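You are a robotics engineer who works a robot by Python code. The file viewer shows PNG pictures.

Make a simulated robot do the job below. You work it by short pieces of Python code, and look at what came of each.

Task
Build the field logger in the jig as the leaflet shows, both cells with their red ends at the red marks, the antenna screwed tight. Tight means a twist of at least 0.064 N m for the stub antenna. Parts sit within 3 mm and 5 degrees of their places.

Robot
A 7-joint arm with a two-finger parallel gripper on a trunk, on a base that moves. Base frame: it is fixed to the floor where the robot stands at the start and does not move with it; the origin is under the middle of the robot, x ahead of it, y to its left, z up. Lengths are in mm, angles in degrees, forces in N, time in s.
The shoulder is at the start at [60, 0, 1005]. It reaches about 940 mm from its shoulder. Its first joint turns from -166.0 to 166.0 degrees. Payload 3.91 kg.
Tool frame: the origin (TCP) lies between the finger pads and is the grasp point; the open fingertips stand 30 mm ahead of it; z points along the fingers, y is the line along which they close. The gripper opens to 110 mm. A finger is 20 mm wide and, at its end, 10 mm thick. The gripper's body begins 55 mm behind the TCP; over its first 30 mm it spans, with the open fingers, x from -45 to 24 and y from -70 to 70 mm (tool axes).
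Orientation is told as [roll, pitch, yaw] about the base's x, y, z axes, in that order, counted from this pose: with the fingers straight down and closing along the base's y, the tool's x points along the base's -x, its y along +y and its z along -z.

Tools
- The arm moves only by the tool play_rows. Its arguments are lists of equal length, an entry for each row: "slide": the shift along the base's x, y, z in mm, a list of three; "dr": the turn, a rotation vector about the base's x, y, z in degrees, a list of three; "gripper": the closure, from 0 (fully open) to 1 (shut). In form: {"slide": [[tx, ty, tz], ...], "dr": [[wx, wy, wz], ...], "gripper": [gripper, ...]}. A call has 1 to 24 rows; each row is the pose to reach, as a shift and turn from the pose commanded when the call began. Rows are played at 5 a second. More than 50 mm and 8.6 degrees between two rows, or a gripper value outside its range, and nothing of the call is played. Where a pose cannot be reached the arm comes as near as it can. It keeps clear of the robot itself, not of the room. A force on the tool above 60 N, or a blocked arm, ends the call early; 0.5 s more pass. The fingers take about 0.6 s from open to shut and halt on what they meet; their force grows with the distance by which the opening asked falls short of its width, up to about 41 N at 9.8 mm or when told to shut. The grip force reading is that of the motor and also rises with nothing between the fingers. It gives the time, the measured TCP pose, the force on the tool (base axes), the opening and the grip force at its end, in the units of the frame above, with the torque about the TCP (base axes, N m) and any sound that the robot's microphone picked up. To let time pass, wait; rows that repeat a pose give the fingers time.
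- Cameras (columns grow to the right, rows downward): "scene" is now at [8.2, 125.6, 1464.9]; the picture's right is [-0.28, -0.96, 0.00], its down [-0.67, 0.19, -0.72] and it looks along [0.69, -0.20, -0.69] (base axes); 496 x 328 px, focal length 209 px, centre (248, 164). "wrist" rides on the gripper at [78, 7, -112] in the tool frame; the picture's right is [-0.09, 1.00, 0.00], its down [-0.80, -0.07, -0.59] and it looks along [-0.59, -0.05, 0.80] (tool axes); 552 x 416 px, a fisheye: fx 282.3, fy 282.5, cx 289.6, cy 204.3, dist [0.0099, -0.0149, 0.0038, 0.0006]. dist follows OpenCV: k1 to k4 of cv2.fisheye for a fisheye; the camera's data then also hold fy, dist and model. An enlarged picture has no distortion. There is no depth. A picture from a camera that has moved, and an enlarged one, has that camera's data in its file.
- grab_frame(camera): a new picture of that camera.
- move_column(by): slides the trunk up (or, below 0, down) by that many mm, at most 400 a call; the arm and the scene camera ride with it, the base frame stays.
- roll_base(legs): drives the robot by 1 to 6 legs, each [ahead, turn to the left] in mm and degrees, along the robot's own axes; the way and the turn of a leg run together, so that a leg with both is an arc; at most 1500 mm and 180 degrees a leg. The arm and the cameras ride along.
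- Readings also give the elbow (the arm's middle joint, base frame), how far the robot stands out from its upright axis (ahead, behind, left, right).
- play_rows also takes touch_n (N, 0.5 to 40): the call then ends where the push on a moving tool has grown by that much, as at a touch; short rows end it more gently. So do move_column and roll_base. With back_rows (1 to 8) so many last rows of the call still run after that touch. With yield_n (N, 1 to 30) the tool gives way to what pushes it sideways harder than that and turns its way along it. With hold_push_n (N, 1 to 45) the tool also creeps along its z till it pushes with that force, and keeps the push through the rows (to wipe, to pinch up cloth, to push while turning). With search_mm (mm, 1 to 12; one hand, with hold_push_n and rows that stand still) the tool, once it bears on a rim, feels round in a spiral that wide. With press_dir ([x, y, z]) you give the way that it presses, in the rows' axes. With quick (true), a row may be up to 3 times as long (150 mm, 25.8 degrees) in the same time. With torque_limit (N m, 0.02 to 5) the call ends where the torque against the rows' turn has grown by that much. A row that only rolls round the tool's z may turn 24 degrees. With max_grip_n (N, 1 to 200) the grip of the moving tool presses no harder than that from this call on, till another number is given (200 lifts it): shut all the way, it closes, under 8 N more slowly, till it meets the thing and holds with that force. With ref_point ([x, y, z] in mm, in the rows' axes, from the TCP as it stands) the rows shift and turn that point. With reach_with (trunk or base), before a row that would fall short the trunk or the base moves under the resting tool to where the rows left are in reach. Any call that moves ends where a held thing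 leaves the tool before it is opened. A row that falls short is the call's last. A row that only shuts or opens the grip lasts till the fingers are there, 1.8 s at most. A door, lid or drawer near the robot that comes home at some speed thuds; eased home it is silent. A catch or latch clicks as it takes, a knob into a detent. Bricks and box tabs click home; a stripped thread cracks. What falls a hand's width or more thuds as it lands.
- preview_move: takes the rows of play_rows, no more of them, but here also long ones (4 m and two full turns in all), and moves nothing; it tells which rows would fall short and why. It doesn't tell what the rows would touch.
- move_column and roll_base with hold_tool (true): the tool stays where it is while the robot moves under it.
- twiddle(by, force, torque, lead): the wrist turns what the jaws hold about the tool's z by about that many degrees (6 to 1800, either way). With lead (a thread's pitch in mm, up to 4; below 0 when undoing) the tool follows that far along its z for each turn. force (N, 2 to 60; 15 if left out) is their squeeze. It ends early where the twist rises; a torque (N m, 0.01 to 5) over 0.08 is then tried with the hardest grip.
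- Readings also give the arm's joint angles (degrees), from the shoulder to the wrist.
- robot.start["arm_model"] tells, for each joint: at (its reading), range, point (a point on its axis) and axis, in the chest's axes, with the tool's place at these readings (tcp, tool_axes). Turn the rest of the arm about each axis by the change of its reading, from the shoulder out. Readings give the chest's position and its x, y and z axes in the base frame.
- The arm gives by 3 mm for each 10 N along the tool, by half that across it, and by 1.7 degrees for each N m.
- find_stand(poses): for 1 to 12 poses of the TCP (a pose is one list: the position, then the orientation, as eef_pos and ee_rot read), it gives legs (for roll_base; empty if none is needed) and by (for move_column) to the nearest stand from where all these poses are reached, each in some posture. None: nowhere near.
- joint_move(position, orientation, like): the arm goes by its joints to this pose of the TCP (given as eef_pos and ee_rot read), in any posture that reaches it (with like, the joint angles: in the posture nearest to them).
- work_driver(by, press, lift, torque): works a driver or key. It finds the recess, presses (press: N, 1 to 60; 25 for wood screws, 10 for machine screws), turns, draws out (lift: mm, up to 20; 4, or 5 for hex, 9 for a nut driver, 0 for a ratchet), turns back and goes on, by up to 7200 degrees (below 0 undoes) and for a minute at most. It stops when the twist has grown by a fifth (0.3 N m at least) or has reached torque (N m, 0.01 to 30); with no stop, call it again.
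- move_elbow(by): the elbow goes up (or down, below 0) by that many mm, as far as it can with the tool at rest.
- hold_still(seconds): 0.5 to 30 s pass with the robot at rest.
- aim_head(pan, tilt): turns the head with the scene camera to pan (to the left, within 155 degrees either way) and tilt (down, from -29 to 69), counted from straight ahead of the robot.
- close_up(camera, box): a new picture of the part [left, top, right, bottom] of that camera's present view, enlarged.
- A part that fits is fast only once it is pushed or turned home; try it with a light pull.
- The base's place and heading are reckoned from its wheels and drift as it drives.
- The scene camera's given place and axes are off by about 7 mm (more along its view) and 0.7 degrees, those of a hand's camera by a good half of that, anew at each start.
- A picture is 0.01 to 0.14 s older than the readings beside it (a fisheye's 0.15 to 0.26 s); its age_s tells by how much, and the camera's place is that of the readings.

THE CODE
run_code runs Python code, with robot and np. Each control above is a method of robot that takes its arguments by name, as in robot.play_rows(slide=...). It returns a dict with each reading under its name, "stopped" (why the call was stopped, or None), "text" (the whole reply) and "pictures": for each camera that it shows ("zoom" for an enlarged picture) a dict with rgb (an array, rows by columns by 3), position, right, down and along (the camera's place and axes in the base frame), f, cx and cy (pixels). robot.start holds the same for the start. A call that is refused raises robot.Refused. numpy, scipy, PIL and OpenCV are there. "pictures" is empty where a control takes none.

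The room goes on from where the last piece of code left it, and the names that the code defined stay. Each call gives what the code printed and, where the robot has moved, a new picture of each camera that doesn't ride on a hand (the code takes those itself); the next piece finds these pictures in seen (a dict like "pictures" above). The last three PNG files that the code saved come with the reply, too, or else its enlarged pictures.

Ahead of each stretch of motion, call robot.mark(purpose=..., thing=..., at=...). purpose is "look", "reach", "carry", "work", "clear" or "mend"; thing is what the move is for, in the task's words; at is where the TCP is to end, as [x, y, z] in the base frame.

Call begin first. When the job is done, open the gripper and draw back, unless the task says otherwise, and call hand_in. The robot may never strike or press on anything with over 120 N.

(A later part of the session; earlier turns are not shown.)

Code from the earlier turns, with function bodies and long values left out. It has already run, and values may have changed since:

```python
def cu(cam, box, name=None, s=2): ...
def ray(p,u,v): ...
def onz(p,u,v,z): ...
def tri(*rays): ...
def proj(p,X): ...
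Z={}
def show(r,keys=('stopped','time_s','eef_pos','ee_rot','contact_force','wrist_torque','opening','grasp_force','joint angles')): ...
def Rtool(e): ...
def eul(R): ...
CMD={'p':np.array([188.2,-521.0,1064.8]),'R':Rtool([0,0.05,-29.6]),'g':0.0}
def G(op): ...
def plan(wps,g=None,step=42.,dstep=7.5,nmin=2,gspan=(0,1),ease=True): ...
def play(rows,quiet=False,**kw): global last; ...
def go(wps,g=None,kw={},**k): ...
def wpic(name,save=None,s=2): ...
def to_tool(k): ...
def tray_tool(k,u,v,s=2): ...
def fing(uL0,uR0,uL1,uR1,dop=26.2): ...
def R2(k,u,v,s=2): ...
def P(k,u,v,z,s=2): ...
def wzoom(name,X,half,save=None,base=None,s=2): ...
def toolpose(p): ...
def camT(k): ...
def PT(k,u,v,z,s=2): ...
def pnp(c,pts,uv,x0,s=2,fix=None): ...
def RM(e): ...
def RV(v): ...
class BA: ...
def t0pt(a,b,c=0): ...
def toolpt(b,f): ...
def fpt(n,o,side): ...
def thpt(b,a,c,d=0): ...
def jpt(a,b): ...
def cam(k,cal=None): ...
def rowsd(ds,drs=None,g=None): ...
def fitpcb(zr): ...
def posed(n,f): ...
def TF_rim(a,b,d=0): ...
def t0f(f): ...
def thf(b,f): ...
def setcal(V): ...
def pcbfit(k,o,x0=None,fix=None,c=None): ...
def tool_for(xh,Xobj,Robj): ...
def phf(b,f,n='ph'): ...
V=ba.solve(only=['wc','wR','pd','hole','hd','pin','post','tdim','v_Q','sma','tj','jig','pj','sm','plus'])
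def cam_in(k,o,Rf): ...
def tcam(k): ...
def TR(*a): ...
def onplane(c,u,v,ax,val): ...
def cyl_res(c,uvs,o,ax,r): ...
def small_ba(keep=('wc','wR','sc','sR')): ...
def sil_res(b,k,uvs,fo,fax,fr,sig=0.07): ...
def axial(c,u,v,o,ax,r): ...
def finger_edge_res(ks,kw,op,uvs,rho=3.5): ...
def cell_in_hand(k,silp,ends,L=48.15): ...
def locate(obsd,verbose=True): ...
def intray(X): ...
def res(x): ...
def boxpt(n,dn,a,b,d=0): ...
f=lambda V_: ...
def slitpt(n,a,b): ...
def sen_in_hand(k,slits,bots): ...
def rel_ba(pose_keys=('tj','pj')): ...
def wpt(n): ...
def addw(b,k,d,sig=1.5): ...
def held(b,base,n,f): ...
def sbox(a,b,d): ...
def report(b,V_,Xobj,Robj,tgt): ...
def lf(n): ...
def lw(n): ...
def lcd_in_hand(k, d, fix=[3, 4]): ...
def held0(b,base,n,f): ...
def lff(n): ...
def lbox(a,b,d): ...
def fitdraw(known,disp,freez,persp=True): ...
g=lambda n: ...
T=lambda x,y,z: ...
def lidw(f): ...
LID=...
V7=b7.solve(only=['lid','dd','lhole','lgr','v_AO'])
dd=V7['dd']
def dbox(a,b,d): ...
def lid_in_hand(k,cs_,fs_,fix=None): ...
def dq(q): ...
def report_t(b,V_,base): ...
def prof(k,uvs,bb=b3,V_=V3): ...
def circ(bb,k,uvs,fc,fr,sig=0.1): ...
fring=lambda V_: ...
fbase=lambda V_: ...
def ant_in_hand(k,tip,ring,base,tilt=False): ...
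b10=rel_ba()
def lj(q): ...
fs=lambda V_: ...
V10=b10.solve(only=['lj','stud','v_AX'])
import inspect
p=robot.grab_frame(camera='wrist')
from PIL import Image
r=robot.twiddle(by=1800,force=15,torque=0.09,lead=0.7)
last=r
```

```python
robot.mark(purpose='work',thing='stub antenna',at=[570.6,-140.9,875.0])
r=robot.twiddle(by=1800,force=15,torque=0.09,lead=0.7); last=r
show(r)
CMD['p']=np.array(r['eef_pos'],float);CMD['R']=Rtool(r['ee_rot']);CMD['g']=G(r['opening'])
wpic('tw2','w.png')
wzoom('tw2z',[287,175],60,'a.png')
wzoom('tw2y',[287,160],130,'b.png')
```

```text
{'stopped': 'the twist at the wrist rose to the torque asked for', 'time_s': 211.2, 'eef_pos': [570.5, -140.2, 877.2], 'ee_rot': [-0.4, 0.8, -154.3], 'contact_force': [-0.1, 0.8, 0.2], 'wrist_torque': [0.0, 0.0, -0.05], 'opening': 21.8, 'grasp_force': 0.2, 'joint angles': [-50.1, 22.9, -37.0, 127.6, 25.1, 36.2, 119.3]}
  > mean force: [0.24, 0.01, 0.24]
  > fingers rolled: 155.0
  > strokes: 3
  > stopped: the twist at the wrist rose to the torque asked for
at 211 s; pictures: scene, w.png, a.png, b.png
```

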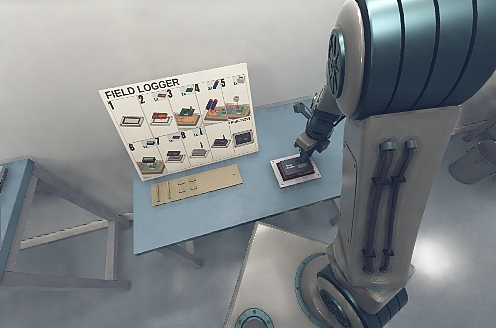

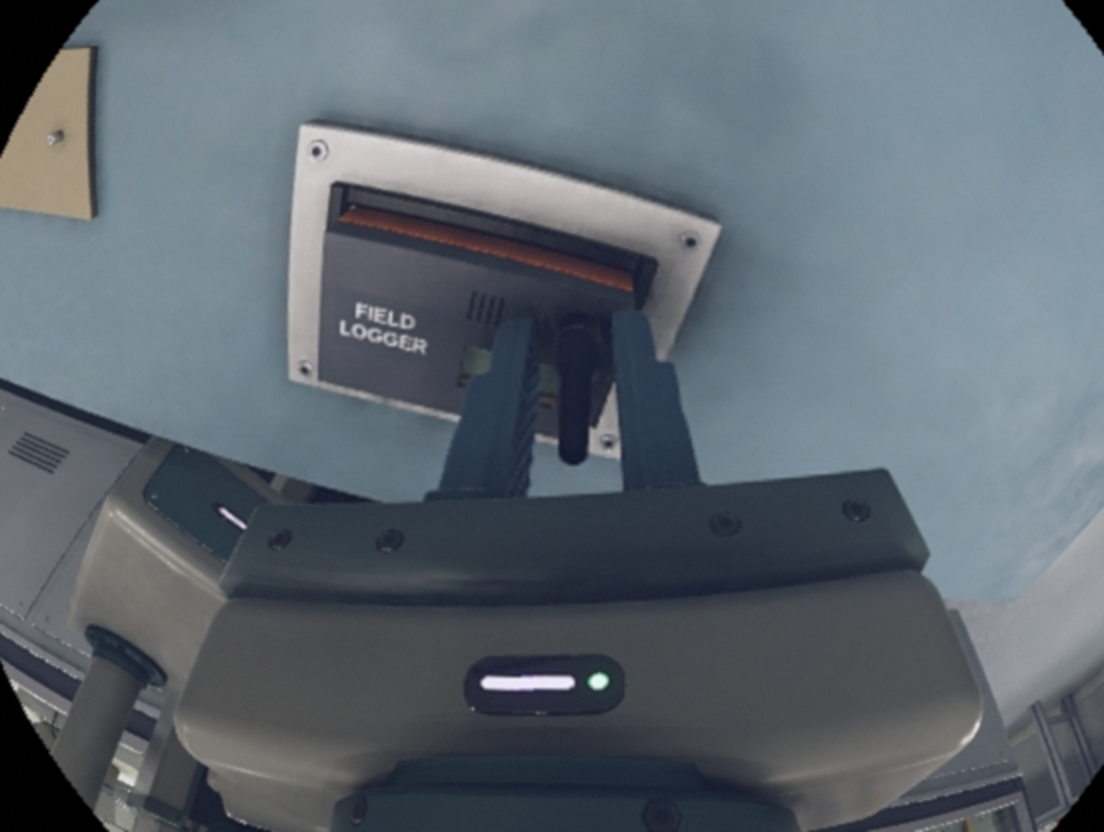

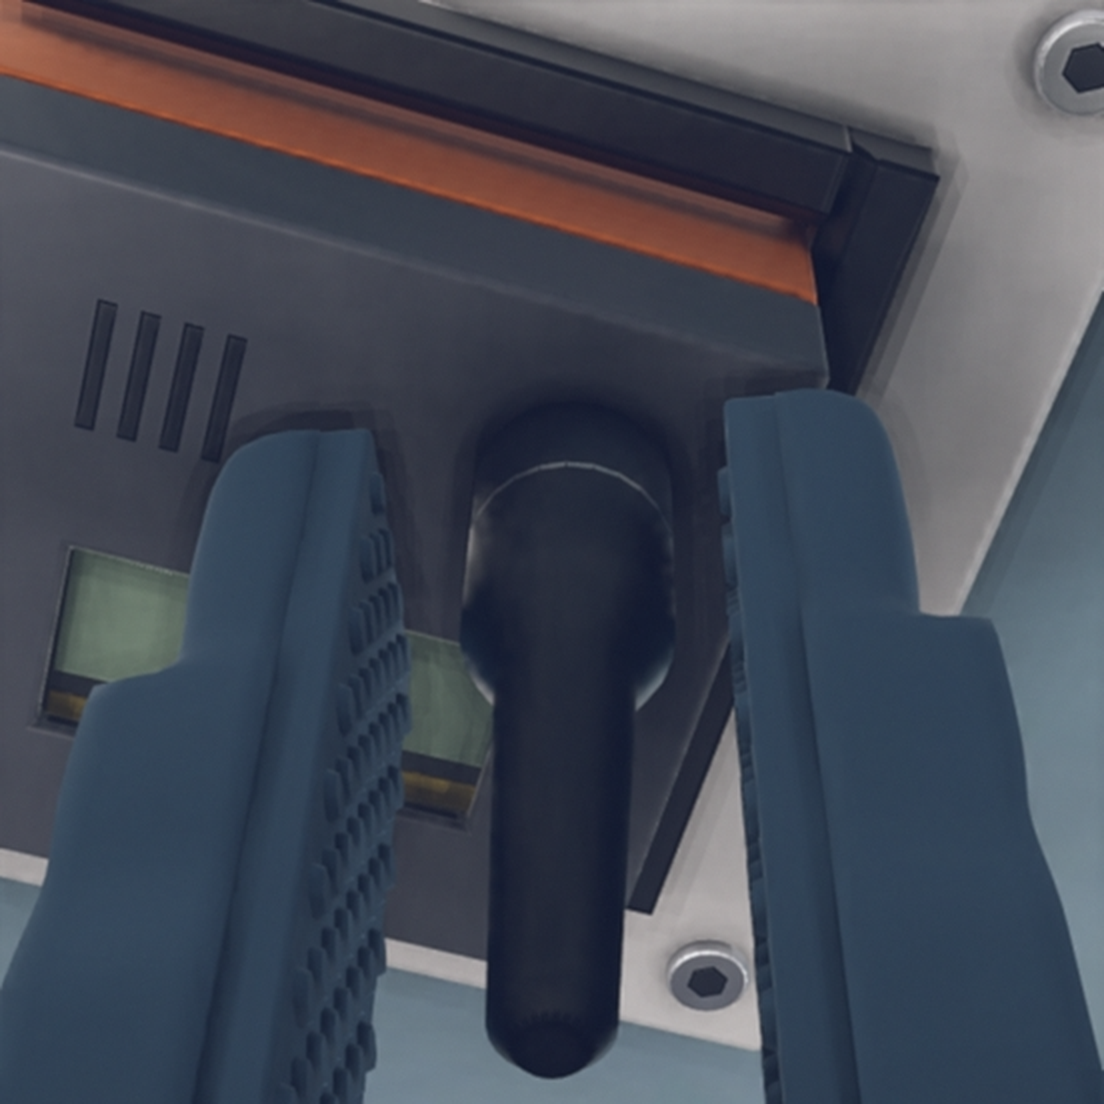

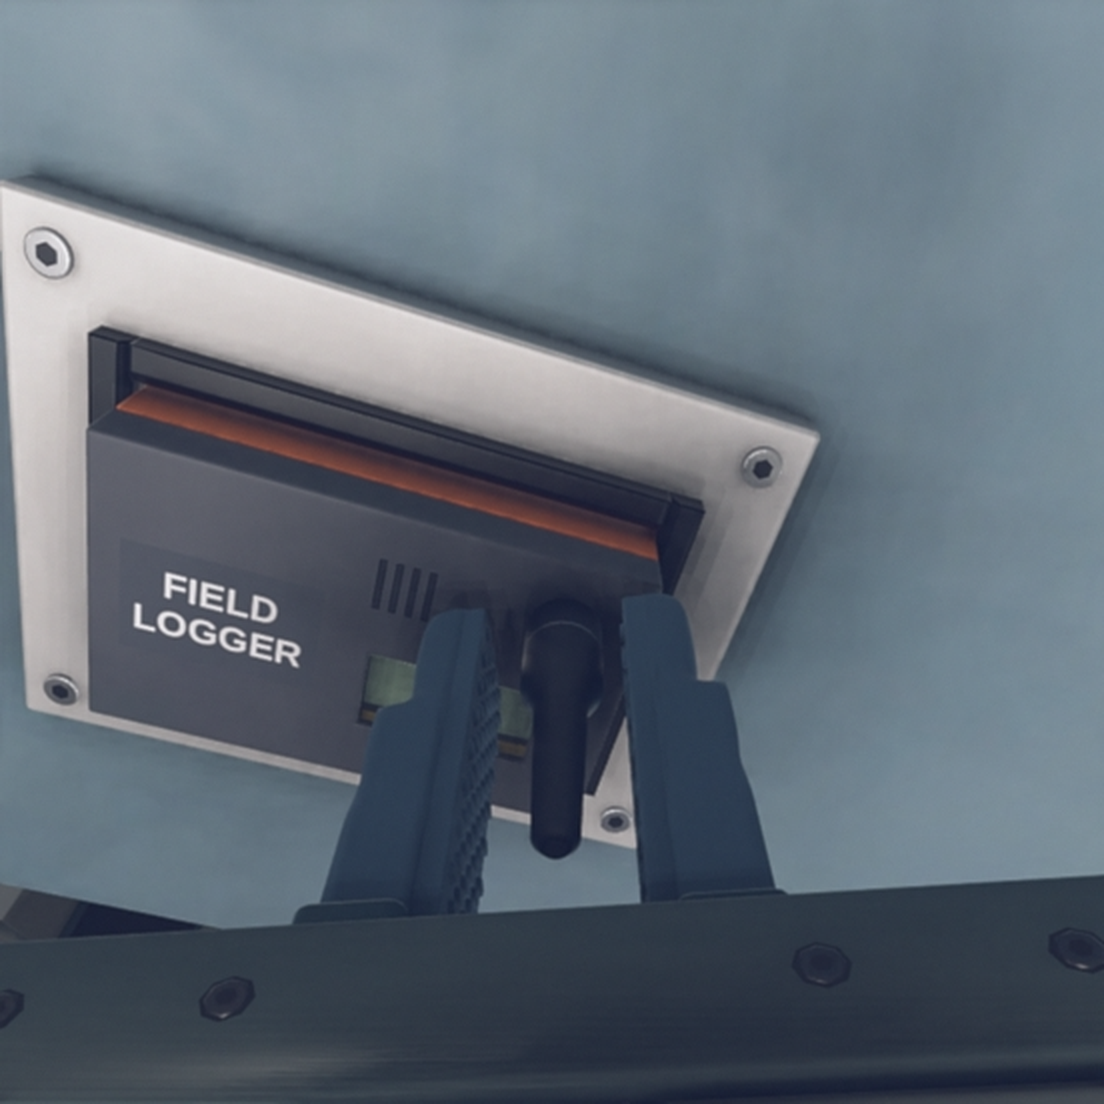

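```python
Z['s_end1']=cu('scene',[270,146,324,190],'a.png')
Z['s_end2']=cu('scene',[294,148,316,168],'b.png')
Z['leaf_end']=cu('scene',[186,128,258,172],'c.png')
```

```text
at 211 s; pictures: a.png, b.png, c.png
```

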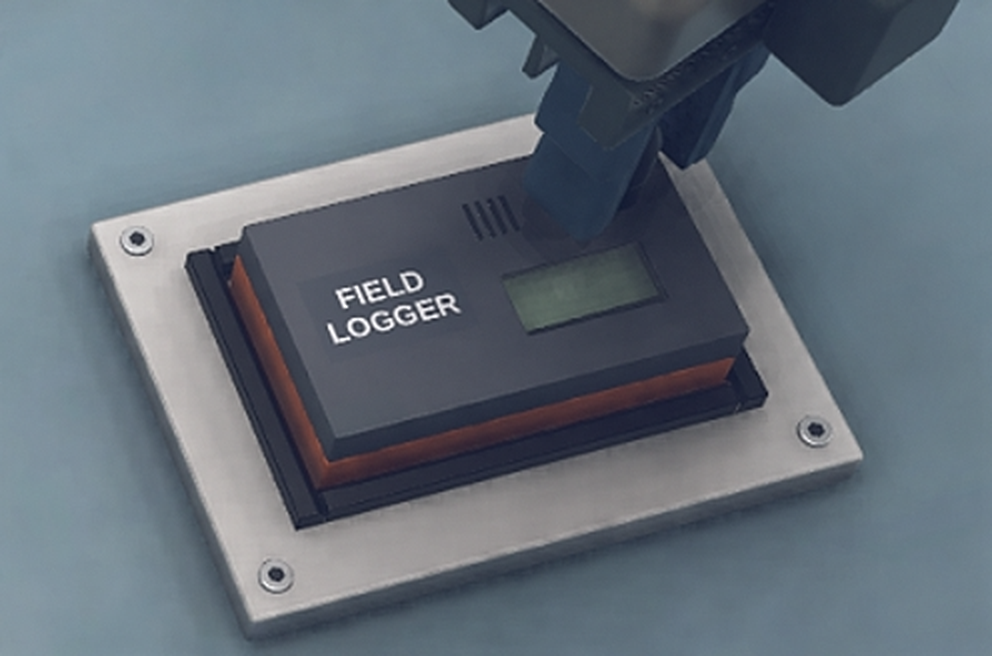

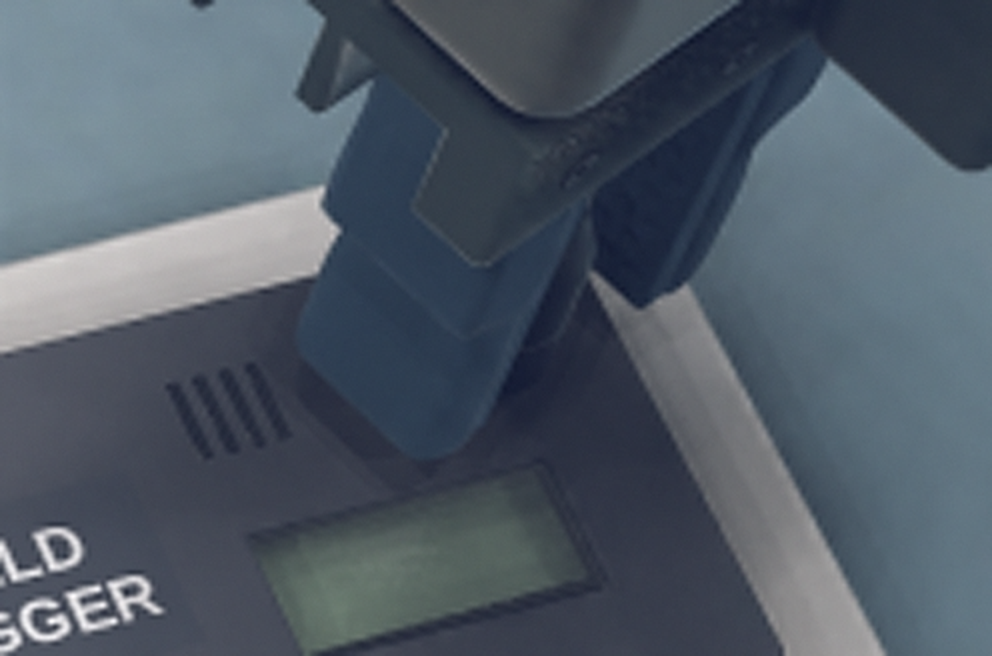

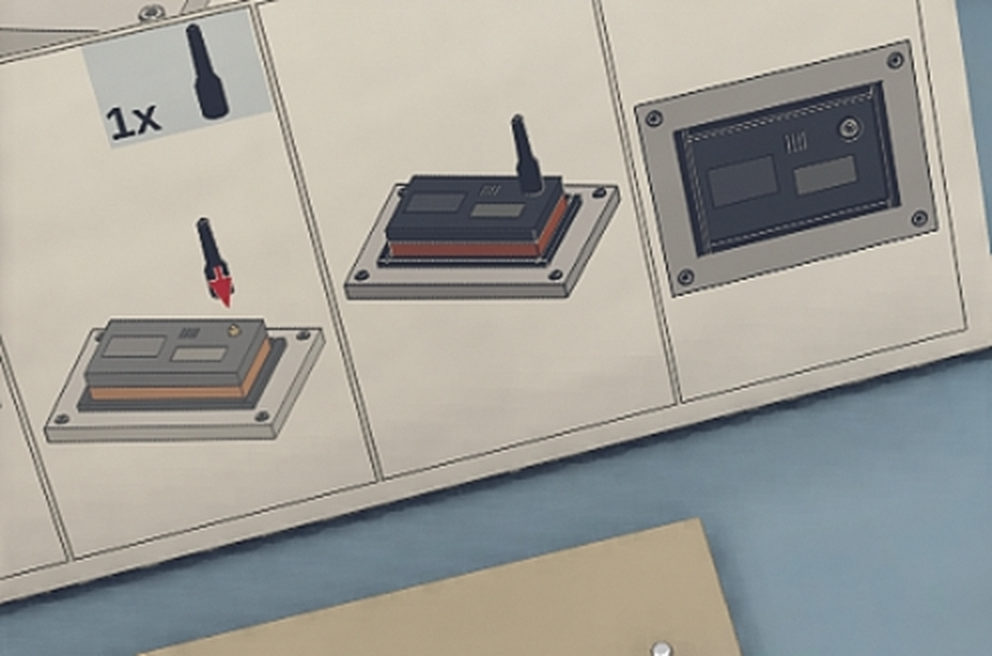

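```python
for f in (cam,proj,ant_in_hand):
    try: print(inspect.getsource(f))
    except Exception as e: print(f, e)
print(type(V10), {k:np.round(v,2) for k,v in V10.items()} if isinstance(V10,dict) else V10)
print(list(Z.keys())[-30:])
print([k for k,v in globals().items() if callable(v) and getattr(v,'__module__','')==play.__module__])
Z['leaf_end2']=cu('scene',[210,134,232,150],'a.png')
Z['leaf_end3']=cu('scene',[188,142,210,158],'b.png')
```

```text
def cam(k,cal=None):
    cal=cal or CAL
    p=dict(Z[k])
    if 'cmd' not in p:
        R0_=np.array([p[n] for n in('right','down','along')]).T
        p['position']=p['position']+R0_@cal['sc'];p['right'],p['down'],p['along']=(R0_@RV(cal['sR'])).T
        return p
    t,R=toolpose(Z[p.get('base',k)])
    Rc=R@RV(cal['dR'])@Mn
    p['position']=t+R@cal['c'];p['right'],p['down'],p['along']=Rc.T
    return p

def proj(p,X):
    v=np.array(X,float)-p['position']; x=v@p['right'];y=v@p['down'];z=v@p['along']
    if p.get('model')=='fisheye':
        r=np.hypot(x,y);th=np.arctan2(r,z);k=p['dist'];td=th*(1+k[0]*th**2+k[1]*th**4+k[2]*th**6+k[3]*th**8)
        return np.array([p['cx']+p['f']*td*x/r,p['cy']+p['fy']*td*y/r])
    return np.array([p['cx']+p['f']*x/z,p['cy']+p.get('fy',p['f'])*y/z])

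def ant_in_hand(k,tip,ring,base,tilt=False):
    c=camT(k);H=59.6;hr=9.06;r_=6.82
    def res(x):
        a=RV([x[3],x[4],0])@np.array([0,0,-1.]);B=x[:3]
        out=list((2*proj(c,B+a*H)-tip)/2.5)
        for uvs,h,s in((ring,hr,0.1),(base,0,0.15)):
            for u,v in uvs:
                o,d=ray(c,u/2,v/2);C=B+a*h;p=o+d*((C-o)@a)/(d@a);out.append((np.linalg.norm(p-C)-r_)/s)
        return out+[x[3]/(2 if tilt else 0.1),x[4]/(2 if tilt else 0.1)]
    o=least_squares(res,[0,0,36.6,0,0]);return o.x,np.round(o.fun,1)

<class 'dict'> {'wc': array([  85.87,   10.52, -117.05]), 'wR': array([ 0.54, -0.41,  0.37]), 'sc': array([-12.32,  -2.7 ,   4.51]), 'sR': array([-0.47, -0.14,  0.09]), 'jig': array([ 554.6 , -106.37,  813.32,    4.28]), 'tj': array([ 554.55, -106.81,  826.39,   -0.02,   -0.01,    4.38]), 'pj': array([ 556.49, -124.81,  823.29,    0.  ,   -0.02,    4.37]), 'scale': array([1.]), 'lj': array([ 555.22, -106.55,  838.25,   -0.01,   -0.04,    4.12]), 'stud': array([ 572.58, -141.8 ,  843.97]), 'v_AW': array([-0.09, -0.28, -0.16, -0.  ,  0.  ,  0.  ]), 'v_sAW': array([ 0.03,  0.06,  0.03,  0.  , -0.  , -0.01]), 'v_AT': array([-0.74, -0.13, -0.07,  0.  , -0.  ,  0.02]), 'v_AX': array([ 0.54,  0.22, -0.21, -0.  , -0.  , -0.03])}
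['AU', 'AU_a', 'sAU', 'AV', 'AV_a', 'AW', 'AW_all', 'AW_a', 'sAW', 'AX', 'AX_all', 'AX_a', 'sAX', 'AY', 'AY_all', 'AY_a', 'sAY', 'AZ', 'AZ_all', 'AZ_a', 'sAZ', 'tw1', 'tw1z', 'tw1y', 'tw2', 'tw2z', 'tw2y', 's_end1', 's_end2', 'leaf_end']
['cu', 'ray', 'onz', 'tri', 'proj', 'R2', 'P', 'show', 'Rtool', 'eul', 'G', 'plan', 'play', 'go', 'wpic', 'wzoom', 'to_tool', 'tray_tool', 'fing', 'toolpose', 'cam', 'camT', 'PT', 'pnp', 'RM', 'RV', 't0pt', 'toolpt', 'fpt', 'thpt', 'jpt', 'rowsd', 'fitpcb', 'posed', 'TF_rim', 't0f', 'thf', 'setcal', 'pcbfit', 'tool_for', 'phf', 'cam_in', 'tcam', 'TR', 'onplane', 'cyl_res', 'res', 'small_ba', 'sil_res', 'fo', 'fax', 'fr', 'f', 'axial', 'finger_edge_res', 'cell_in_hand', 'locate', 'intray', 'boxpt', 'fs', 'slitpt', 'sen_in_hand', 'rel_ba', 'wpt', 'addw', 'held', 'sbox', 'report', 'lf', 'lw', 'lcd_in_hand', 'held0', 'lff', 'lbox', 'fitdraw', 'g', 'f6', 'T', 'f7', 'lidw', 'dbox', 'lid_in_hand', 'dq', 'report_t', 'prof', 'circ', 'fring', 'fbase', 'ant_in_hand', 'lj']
at 211 s; pictures: a.png, b.png
```

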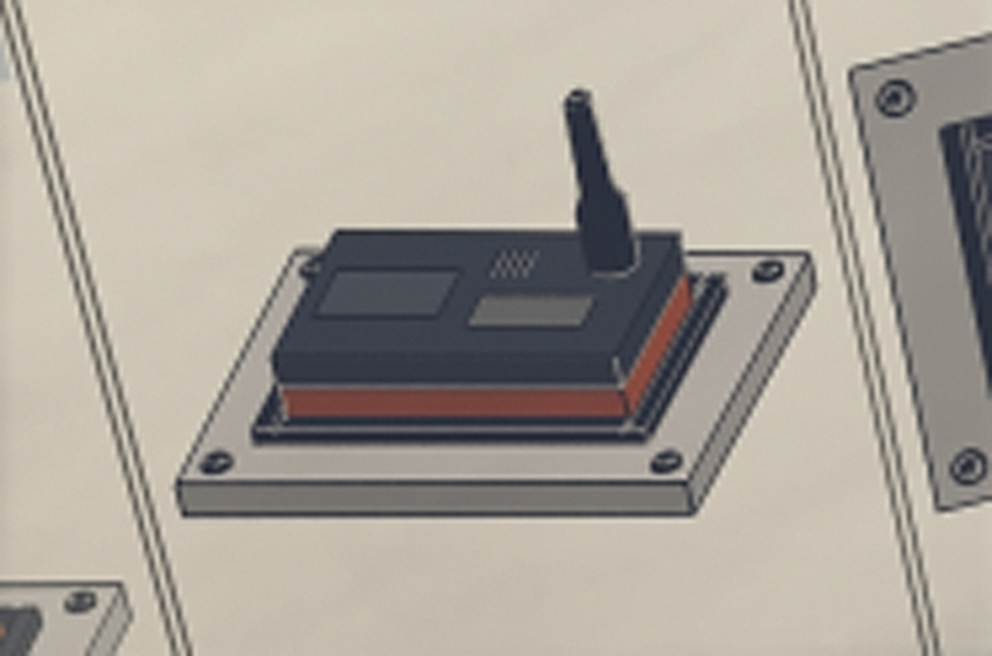

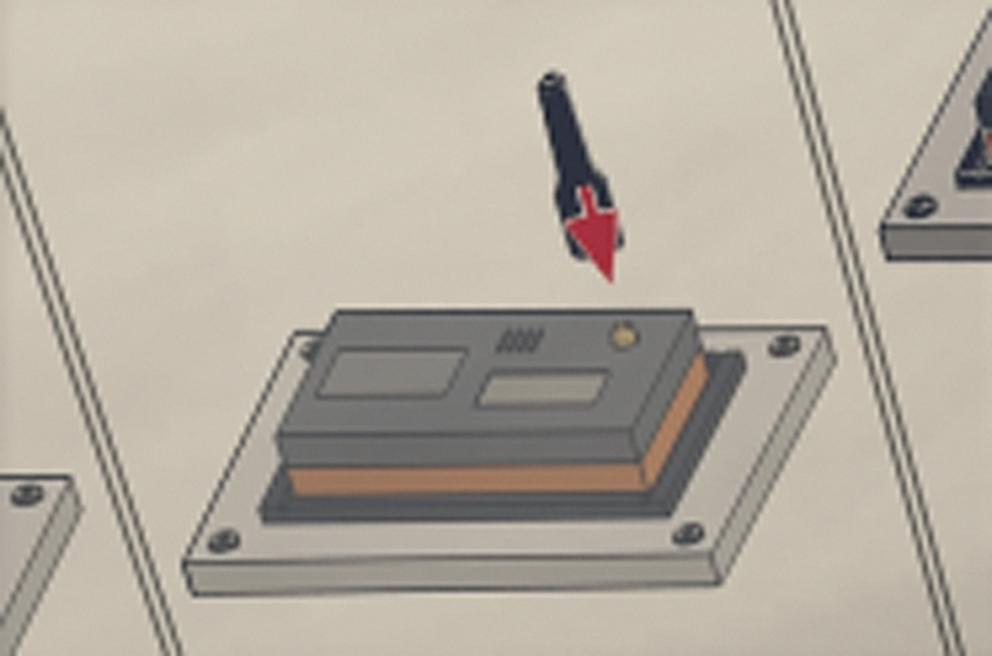

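```python
print('dd',dd)
for k in LID: print(k,np.round(LID[k](V7),2))
print({k:np.round(v,2) for k,v in V7.items()})
print({k:np.round(v,2) for k,v in V.items()})
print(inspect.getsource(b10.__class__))
print(len(b10.obs)); print([ (o_[0],o_[-1]) if isinstance(o_,(tuple,list)) else o_ for o_ in b10.obs][:10])
Lw=lambda q: V10['lj'][:3]+RM(V10['lj'][3:])@np.array(q,float)
print('stud in lid',RM(V10['lj'][3:]).T@(V10['stud']-V10['lj'][:3]))
wzoom('tw2x',[255,140],115,'a.png',base='tw2')
```

```text
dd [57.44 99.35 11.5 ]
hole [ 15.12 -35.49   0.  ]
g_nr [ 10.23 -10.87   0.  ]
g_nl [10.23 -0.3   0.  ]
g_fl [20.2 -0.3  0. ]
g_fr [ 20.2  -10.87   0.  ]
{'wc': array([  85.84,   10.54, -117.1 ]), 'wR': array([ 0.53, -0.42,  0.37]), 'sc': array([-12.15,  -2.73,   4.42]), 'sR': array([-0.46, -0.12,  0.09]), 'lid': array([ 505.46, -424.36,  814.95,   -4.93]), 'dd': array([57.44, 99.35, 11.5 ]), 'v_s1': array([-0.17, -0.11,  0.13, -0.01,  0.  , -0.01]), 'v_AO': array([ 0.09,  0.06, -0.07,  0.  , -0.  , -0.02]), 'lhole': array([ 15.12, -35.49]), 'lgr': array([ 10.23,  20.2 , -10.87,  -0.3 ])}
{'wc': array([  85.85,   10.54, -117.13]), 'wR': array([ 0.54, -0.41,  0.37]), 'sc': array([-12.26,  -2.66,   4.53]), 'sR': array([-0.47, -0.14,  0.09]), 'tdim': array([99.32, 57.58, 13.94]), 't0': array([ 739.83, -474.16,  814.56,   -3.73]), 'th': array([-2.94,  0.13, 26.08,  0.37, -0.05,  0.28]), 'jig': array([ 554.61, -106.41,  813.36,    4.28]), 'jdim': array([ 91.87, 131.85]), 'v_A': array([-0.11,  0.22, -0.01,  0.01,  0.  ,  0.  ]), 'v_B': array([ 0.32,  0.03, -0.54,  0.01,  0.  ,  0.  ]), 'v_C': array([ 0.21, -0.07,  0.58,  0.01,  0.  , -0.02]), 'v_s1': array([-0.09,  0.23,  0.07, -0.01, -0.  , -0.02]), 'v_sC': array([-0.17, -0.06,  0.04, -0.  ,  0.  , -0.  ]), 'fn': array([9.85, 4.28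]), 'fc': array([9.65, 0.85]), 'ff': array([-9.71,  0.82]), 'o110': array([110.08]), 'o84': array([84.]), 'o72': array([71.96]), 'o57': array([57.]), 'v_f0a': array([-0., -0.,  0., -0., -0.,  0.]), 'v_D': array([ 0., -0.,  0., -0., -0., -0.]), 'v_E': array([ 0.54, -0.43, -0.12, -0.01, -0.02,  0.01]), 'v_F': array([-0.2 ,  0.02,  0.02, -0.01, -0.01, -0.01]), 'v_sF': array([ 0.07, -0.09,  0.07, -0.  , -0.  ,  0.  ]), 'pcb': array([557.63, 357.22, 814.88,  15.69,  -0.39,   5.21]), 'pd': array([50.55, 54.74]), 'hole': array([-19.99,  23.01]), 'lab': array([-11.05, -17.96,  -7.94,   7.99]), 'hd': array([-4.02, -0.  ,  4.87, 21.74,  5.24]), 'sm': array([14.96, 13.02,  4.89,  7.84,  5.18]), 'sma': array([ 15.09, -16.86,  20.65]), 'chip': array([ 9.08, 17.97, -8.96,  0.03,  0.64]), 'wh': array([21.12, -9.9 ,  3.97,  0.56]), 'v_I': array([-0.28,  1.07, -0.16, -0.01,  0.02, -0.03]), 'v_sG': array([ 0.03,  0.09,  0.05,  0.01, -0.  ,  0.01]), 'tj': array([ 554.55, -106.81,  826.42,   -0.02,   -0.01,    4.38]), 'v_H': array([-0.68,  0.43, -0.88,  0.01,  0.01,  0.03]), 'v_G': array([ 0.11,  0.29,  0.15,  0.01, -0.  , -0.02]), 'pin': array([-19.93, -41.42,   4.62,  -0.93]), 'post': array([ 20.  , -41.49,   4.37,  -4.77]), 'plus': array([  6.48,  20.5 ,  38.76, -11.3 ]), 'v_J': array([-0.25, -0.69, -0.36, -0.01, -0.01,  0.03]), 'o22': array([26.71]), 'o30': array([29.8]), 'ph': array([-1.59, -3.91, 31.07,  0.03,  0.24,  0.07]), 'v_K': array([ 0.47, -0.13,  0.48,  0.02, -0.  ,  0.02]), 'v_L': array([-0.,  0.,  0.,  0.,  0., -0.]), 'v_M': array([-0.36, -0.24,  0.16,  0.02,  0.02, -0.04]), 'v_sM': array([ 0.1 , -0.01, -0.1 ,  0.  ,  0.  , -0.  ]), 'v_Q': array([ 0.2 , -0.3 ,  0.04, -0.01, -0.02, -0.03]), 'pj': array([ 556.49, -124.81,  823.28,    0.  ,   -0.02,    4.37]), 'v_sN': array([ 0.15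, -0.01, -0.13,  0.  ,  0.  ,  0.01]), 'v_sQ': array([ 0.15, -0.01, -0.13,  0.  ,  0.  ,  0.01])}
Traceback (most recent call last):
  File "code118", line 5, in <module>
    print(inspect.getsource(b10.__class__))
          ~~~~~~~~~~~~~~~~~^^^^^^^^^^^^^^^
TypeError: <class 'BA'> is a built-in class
at 211 s; pictures: none, as the robot has not moved
```

```python
from scipy.optimize import least_squares
from PIL import ImageDraw
hole=np.array([15.12,-35.49,0])
def fitgap(obs,ring,foot,kz):
    def res(x):
        L=lambda q: x[:3]+RM(x[3:6])@np.array(q,float)
        out=[]
        for k,q,uv,s in obs: out+=list((2*proj(cam(k),L(q))-uv)/s)
        a=RM(x[3:6])@[0,0,1.];c=cam(kz)
        for uvs,h,s in((ring,9.06,0.1),(foot,0,0.3)):
            for u,v in uvs:
                o,d=ray(c,u/2,v/2);C=L(hole+[0,0,x[6]+h]);p=o+d*((C-o)@a)/(d@a);out.append((np.linalg.norm(p-C)-6.82)/s)
        return out+list((x[3:5])/0.5)
    o=least_squares(res,np.r_[V10['lj'],2]);return o.x,np.round(o.fun,1)
a_,b_=dd[0]/2,dd[1]/2
obs2=[('tw2y',[a_,b_,0],(88,429),1.5),('tw2y',[-a_,b_,0],(90,711),1.5),('tw2y',[a_,b_,-11.5],(117,407),1.5),
      ('tw2z',[a_,-b_,0],(828,380),4),('tw2z',[a_,-b_,-11.5],(817,304),2),
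      ('tw2z',[20.2,-0.3,0],(98,300),2),('tw2z',[10.23,-0.3,0],(76,426),2),('tw2z',[20.2,-10.87,0],(246,337),2),('tw2z',[10.23,-10.87,0],(221,463),2)]
x2,f2=fitgap(obs2,[(480,509),(500,487),(530,469),(570,463),(610,470),(645,490),(665,517)],[(500,422),(540,404),(570,401),(610,406),(645,425)],'tw2z')
print(np.round(x2,2),f2)
L=lambda q: x2[:3]+RM(x2[3:6])@np.array(q,float)
im=Image.fromarray(np.clip((Z['tw2z']['rgb']/255.)**0.6*255,0,255).astype(np.uint8)).resize((1104,1104),Image.LANCZOS);d=ImageDraw.Draw(im)
for h,col in((0,'red'),(x2[6],'lime'),(x2[6]+9.06,'yellow')):
    for t in np.radians(np.arange(0,360,12)):
        u,v=2*proj(cam('tw2z'),L(hole+[6.82*np.cos(t),6.82*np.sin(t),h]));d.ellipse([u-1.5,v-1.5,u+1.5,v+1.5],fill=col)
u,v=2*proj(cam('tw2z'),L(hole+[0,0,x2[6]+59.6]));d.ellipse([u-3,v-3,u+3,v+3],fill='cyan')
im.save('a.png')
# leaflet: projective camera from plate and lid points
J=lambda a,b,z:[a*91.87/2,b*131.85/2,z-24.9]
P3=[J(-1,1,0),J(-1,-1,0),J(1,-1,0),J(1,1,0),[a_,b_,0],[a_,-b_,0],[-a_,b_,0],[-a_,-b_,0],[-a_,b_,-11.5],[-a_,-b_,-11.5]]
P2=[(177,482),(688,484),(808,253),(296,249),(336,231),(681,233),(273,353),(615,355),(280,385),(623,387)]
A=np.c_[np.array(P3),np.ones(len(P3))];M,*_=np.linalg.lstsq(A,np.array(P2,float),rcond=None)
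print(np.round(A@M-P2,1))
for h in(0,2.7):
    pts=np.array([np.r_[hole+[6.82*np.cos(t),6.82*np.sin(t),h],1]@M for t in np.radians(np.arange(0,360,5))])
    print(h,'foot lowest row',pts[:,1].max().round(1),'tip',(np.r_[hole+[0,0,h+59.6],1]@M).round(1))
```

```text
[ 553.35 -105.95  839.08   -0.26   -0.25    4.47   -0.81] [-0.9  0.5  0.4 -0.1 -1.2  1.4 -0.5 -0.7  0.1  1.4 -0.2 -1.4 -0.8 -1.1
  1.9  0.6  0.4 -0.3  1.1 -0.1 -0.1 -1.  -0.7  0.7  1.1  1.6  0.4 -0.2
  0.2  0.7 -0.5 -0.5]
[[ 16.1  -9. ]
 [ -9.1  -8.2]
 [-15.4   4.6]
 [ 10.8   5.7]
 [ -6.5  -9.3]
 [ 14.6  -9.2]
 [-14.6   5.1]
 [  9.5   5.3]
 [-14.2   7.4]
 [  8.8   7.6]]
0 foot lowest row 272.0 tip [588.4  78. ]
2.7 foot lowest row 264.0 tip [586.7  70. ]
at 211 s; pictures: a.png
```

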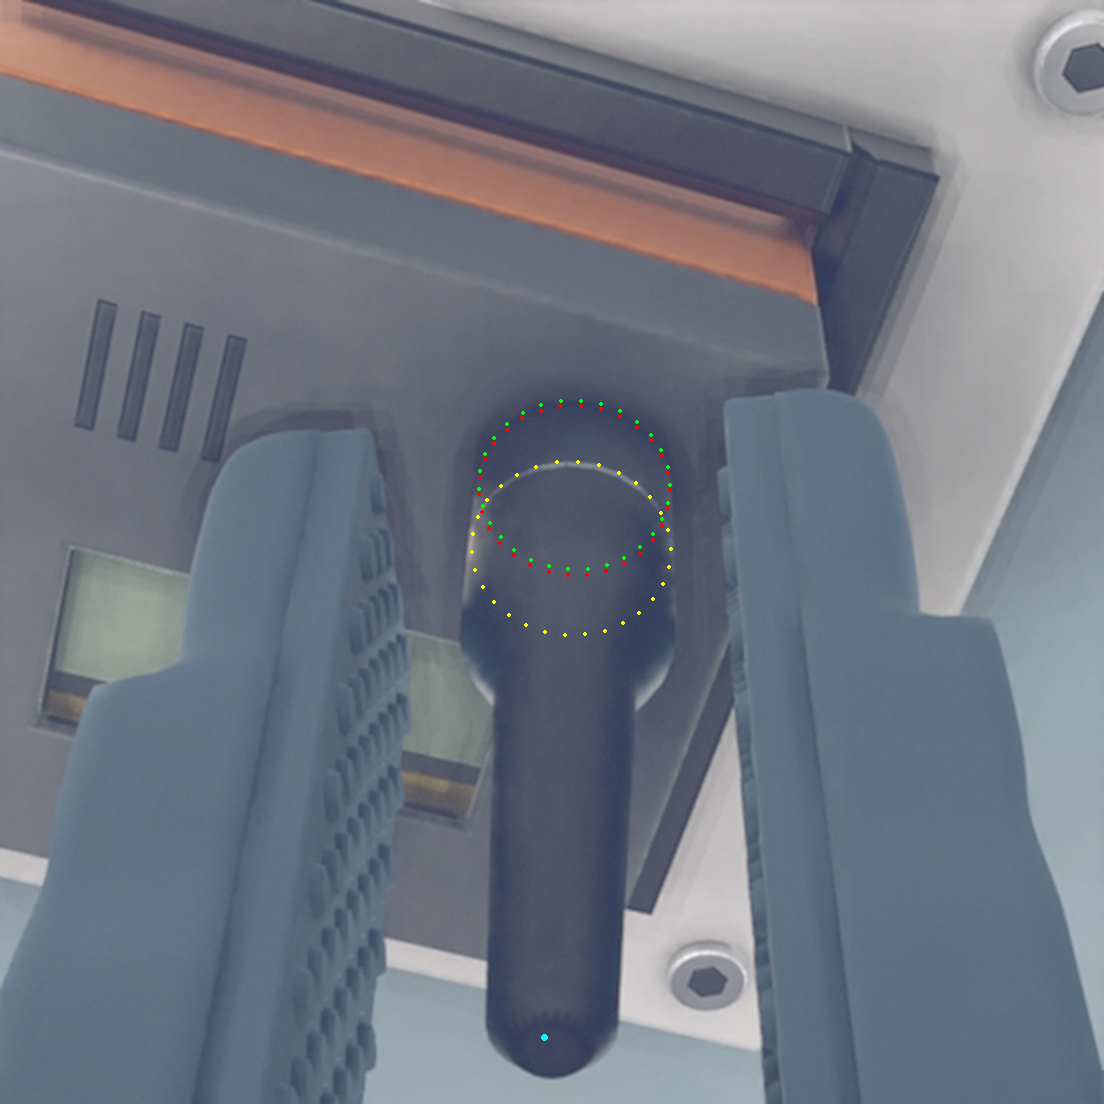

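```python
p0=CMD['p'].copy()
ds=[[0,0,6],[0,0,20],[0,0,42],[0,0,68],[-4,-4,94],[-12,-12,116],[-21,-21,132],[-28,-28,141],[-30,-30,144]]
gs=[G(x) for x in (30,44,60,76,90,102,110,110,110)]
rows=rowsd(ds,g=gs)
print(robot.preview_move(**rows)['text'])
robot.mark(purpose='clear',thing='stub antenna',at=[float(x) for x in p0+ds[-1]])
r=play(rows)
Z['s_fin1']=cu('scene',[270,142,328,190],'a.png')
Z['s_fin2']=cu('scene',[292,144,320,168],'b.png')
wpic('fin');wzoom('fin_z',[560,-115,845],75,'c.png')
```

```text
every row is in reach
{'stopped': None, 'time_s': 213.3, 'eef_pos': [541.0, -170.4, 1020.0], 'ee_rot': [-0.4, 0.9, -154.3], 'contact_force': [0.1, -0.8, 0.1], 'wrist_torque': [-0.04, -0.02, -0.04], 'opening': 109.7, 'grasp_force': 0.0, 'joint angles': [-57.8, 2.2, -46.5, 121.5, 3.1, 56.8, 134.2]}
  > joints allow a turn about the tool's z of: [100.0, -300.0]
  cmd [ 540.5 -170.2 1021.2] [  -0.4    0.8 -154.3]
at 213 s; pictures: scene, a.png, b.png, c.png
```

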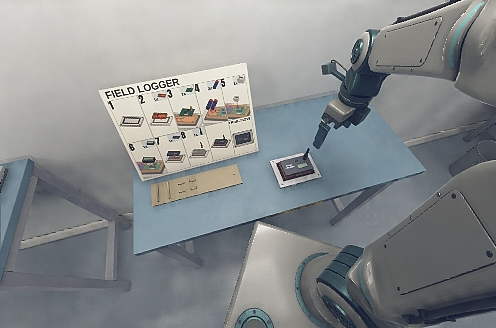

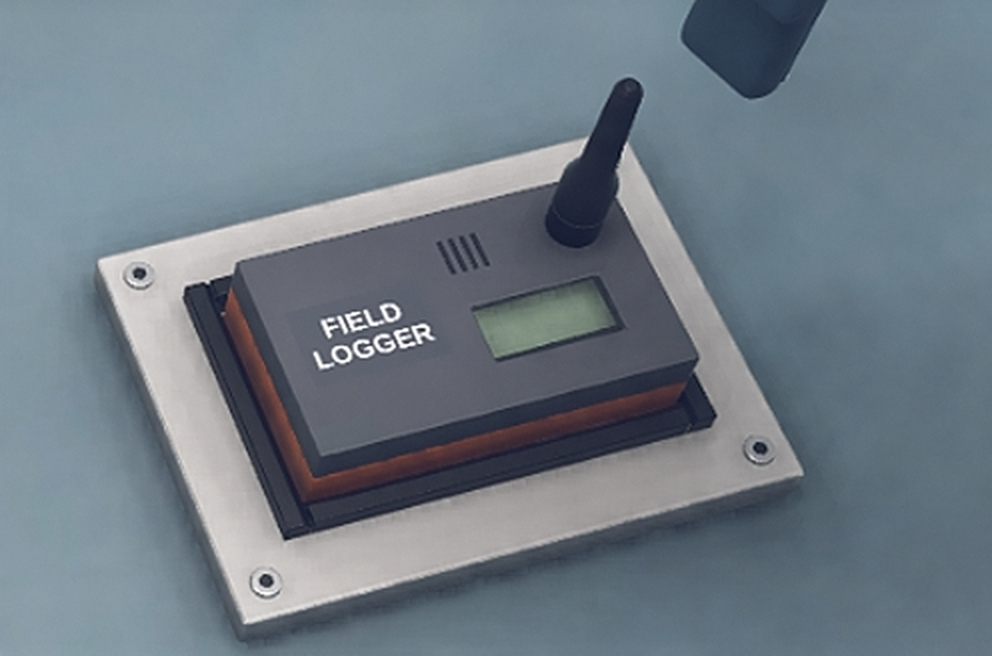

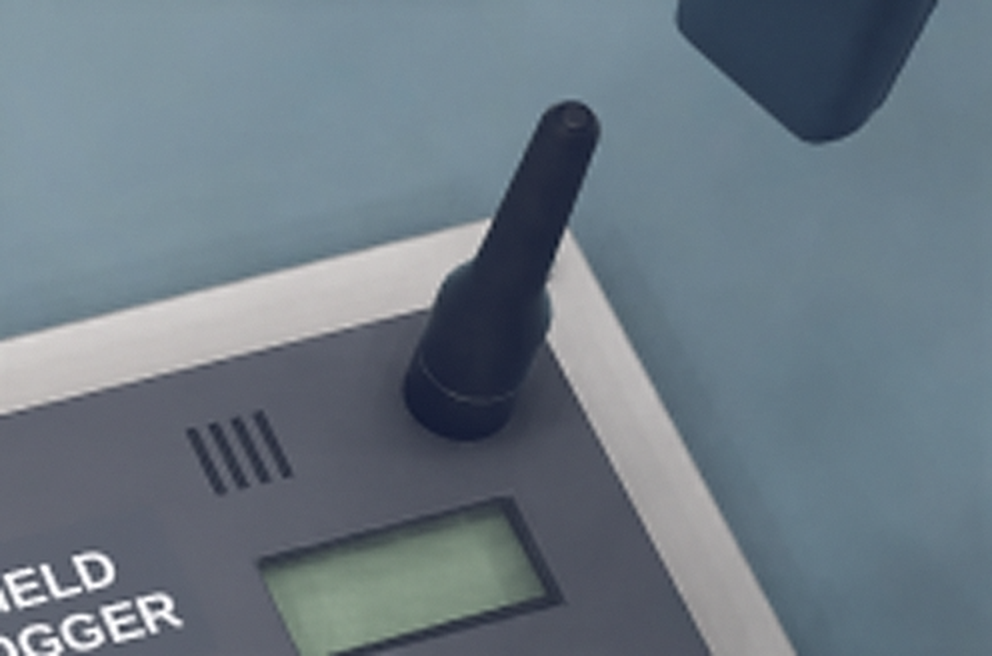

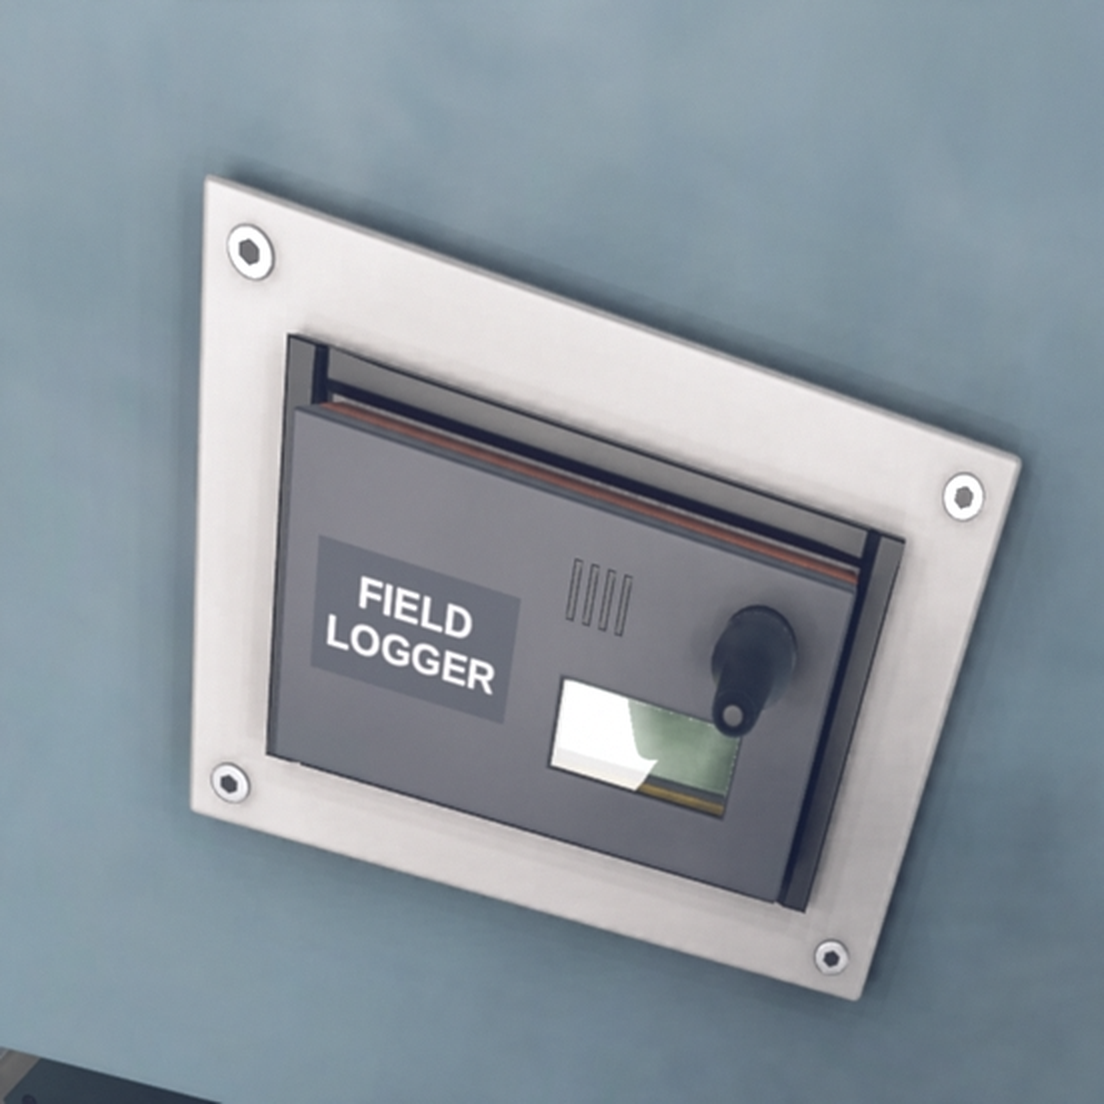

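```python
c1=cam('s_fin1');cw_=cam('fin_z');c2=cam('s_fin2')
Jp=lambda a,b:[a*91.87/2,b*131.85/2,0]
jw=pnp(cw_,[Jp(1,1),Jp(1,-1),Jp(-1,-1),Jp(-1,1)],[(206,179),(1020,461),(860,999),(191,808)],[554.6,-106.4,813.3,0,0,4.3])
lw_=pnp(cw_,[[a_,b_,0],[a_,-b_,0],[-a_,-b_,0],[20.2,-0.3,0],[10.23,-10.87,0]],[(296,408),(853,591),(776,902),(576,560),(622,637)],V10['lj'],fix=[3,4])
js=pnp(c1,[Jp(1,1),Jp(-1,-1),Jp(-1,1)],[(97,259),(803,472),(244,625)],[554.6,-106.4,813.3,0,0,4.3],fix=[2,3,4])
ls=pnp(c1,[[a_,b_,0],[-a_,b_,0],[-a_,-b_,0]],[(238,262),(320,455),(698,359)],V10['lj'],fix=[2,3,4])
for n,x in (('jig wrist',jw),('lid wrist',lw_),('jig scene',js),('lid scene',ls)): print(n,np.round(x[0],2),x[1])
L=lambda q: ls[0][:3]+RM(ls[0][3:])@np.array(q,float)
im=Image.fromarray(np.clip((Z['s_fin2']['rgb']/255.)**0.6*255,0,255).astype(np.uint8)).resize((992,656),Image.LANCZOS);d=ImageDraw.Draw(im)
for h,col in((0,'red'),(3,'lime')):
    for t in np.radians(np.arange(0,360,15)):
        u,v=2*proj(c2,L(hole+[6.82*np.cos(t),6.82*np.sin(t),h]));d.ellipse([u-1.5,v-1.5,u+1.5,v+1.5],fill=col)
    u,v=2*proj(c2,L(hole+[0,0,h+59.6]));d.ellipse([u-2,v-2,u+2,v+2],fill=col)
im.save('a.png')
cu('scene',[120,55,430,260],'b.png')
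```

```text
jig wrist [ 562.22 -109.37  855.67   -3.19    2.52    4.86] [-2.4  7.1  1.9  0.1  5.3  0.6 -4.4 -9.3]
lid wrist [ 551.82 -105.5   838.98   -0.01   -0.04    4.38] [-1.2  1.7  1.1  2.1 -1.  -0.9 -0.3 -2.   1.3 -1. ]
jig scene [ 548.96 -103.1   813.3     0.      0.      3.44] [ 36.7  31.2 -47.1   2.   11.6 -23.9]
lid scene [ 554.16 -106.96  838.25   -0.01   -0.04    3.88] [-1.7 -1.  -0.6  1.   2.2 -0.2]
at 213 s; pictures: a.png, b.png
```

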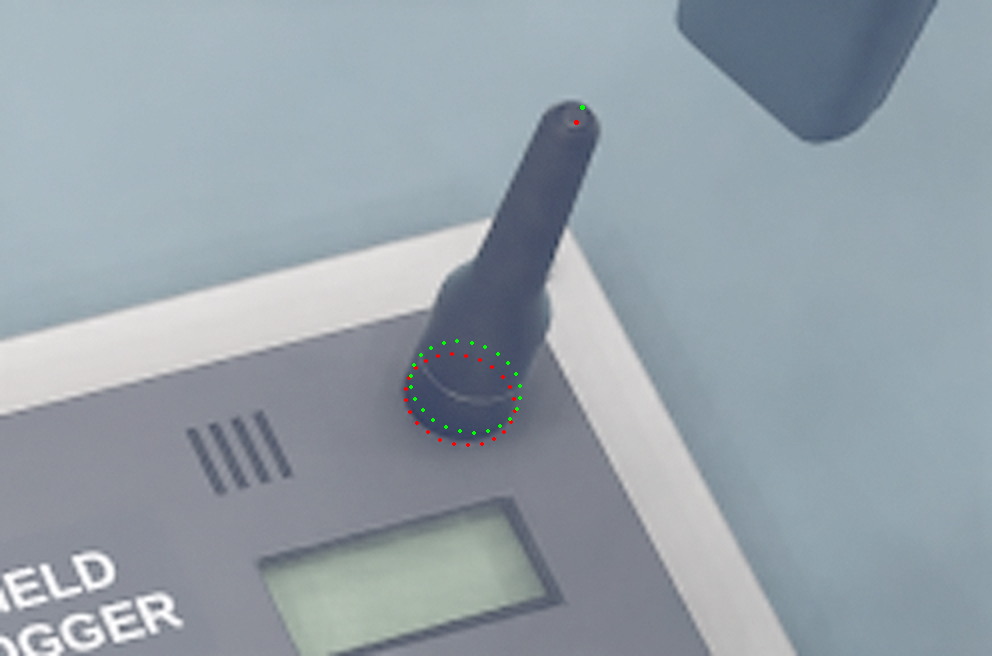

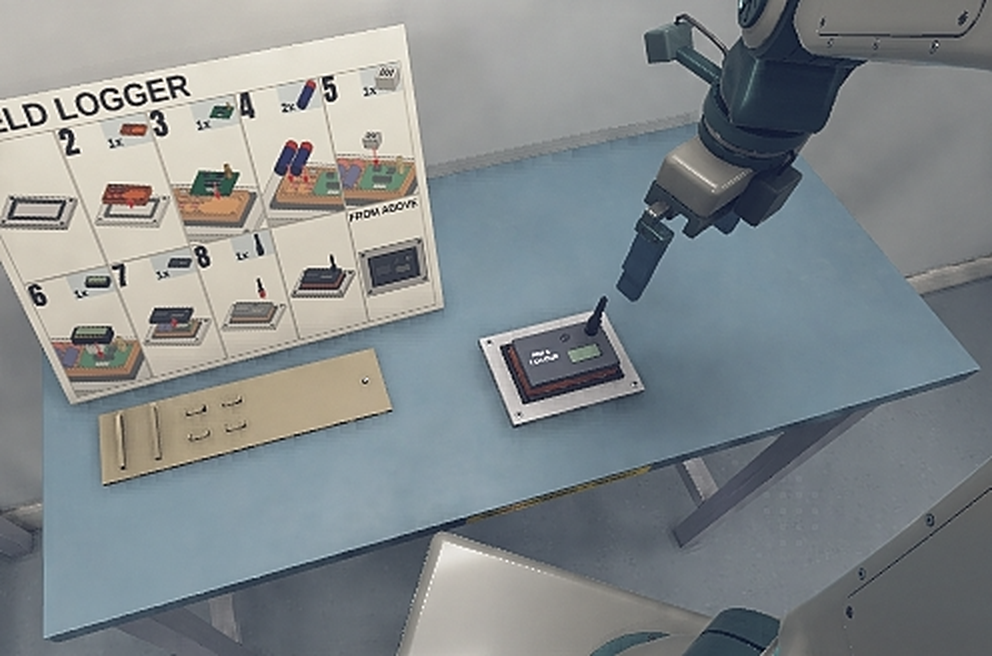

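```python
S4=[Jp(1,1),Jp(1,-1),Jp(-1,-1),Jp(-1,1)]
jw=pnp(cw_,S4,[(249,251),(964,496),(831,958),(229,783)],[554.6,-106.4,813.3,0,0,4.3],fix=[3,4])
js=pnp(c1,[S4[0],S4[2],S4[3]],[(139,274),(760,449),(266,581)],[554.6,-106.4,813.3,0,0,4.3],fix=[2,3,4])
print(np.round(jw[0],2),jw[1]);print(np.round(js[0],2),js[1])
print('lid minus jig, wrist',np.round(lw_[0]-jw[0],2));print('lid minus jig, scene',np.round(ls[0]-js[0],2))
```

```text
[ 552.79 -104.98  814.99    0.      0.      4.32] [-0.1 -0.1 -0.2  0.3  0.4 -0.1  0.1 -0.1]
[ 554.46 -106.31  813.3     0.      0.      4.25] [-0.2 -0.2  0.5 -0.2 -0.3  0.3]
lid minus jig, wrist [-0.97 -0.53 23.99 -0.01 -0.04  0.06]
lid minus jig, scene [-0.31 -0.64 24.95 -0.01 -0.04 -0.37]
at 213 s; pictures: none, as the robot has not moved
```

Request:
hand_in()

```text
Handed in.
```

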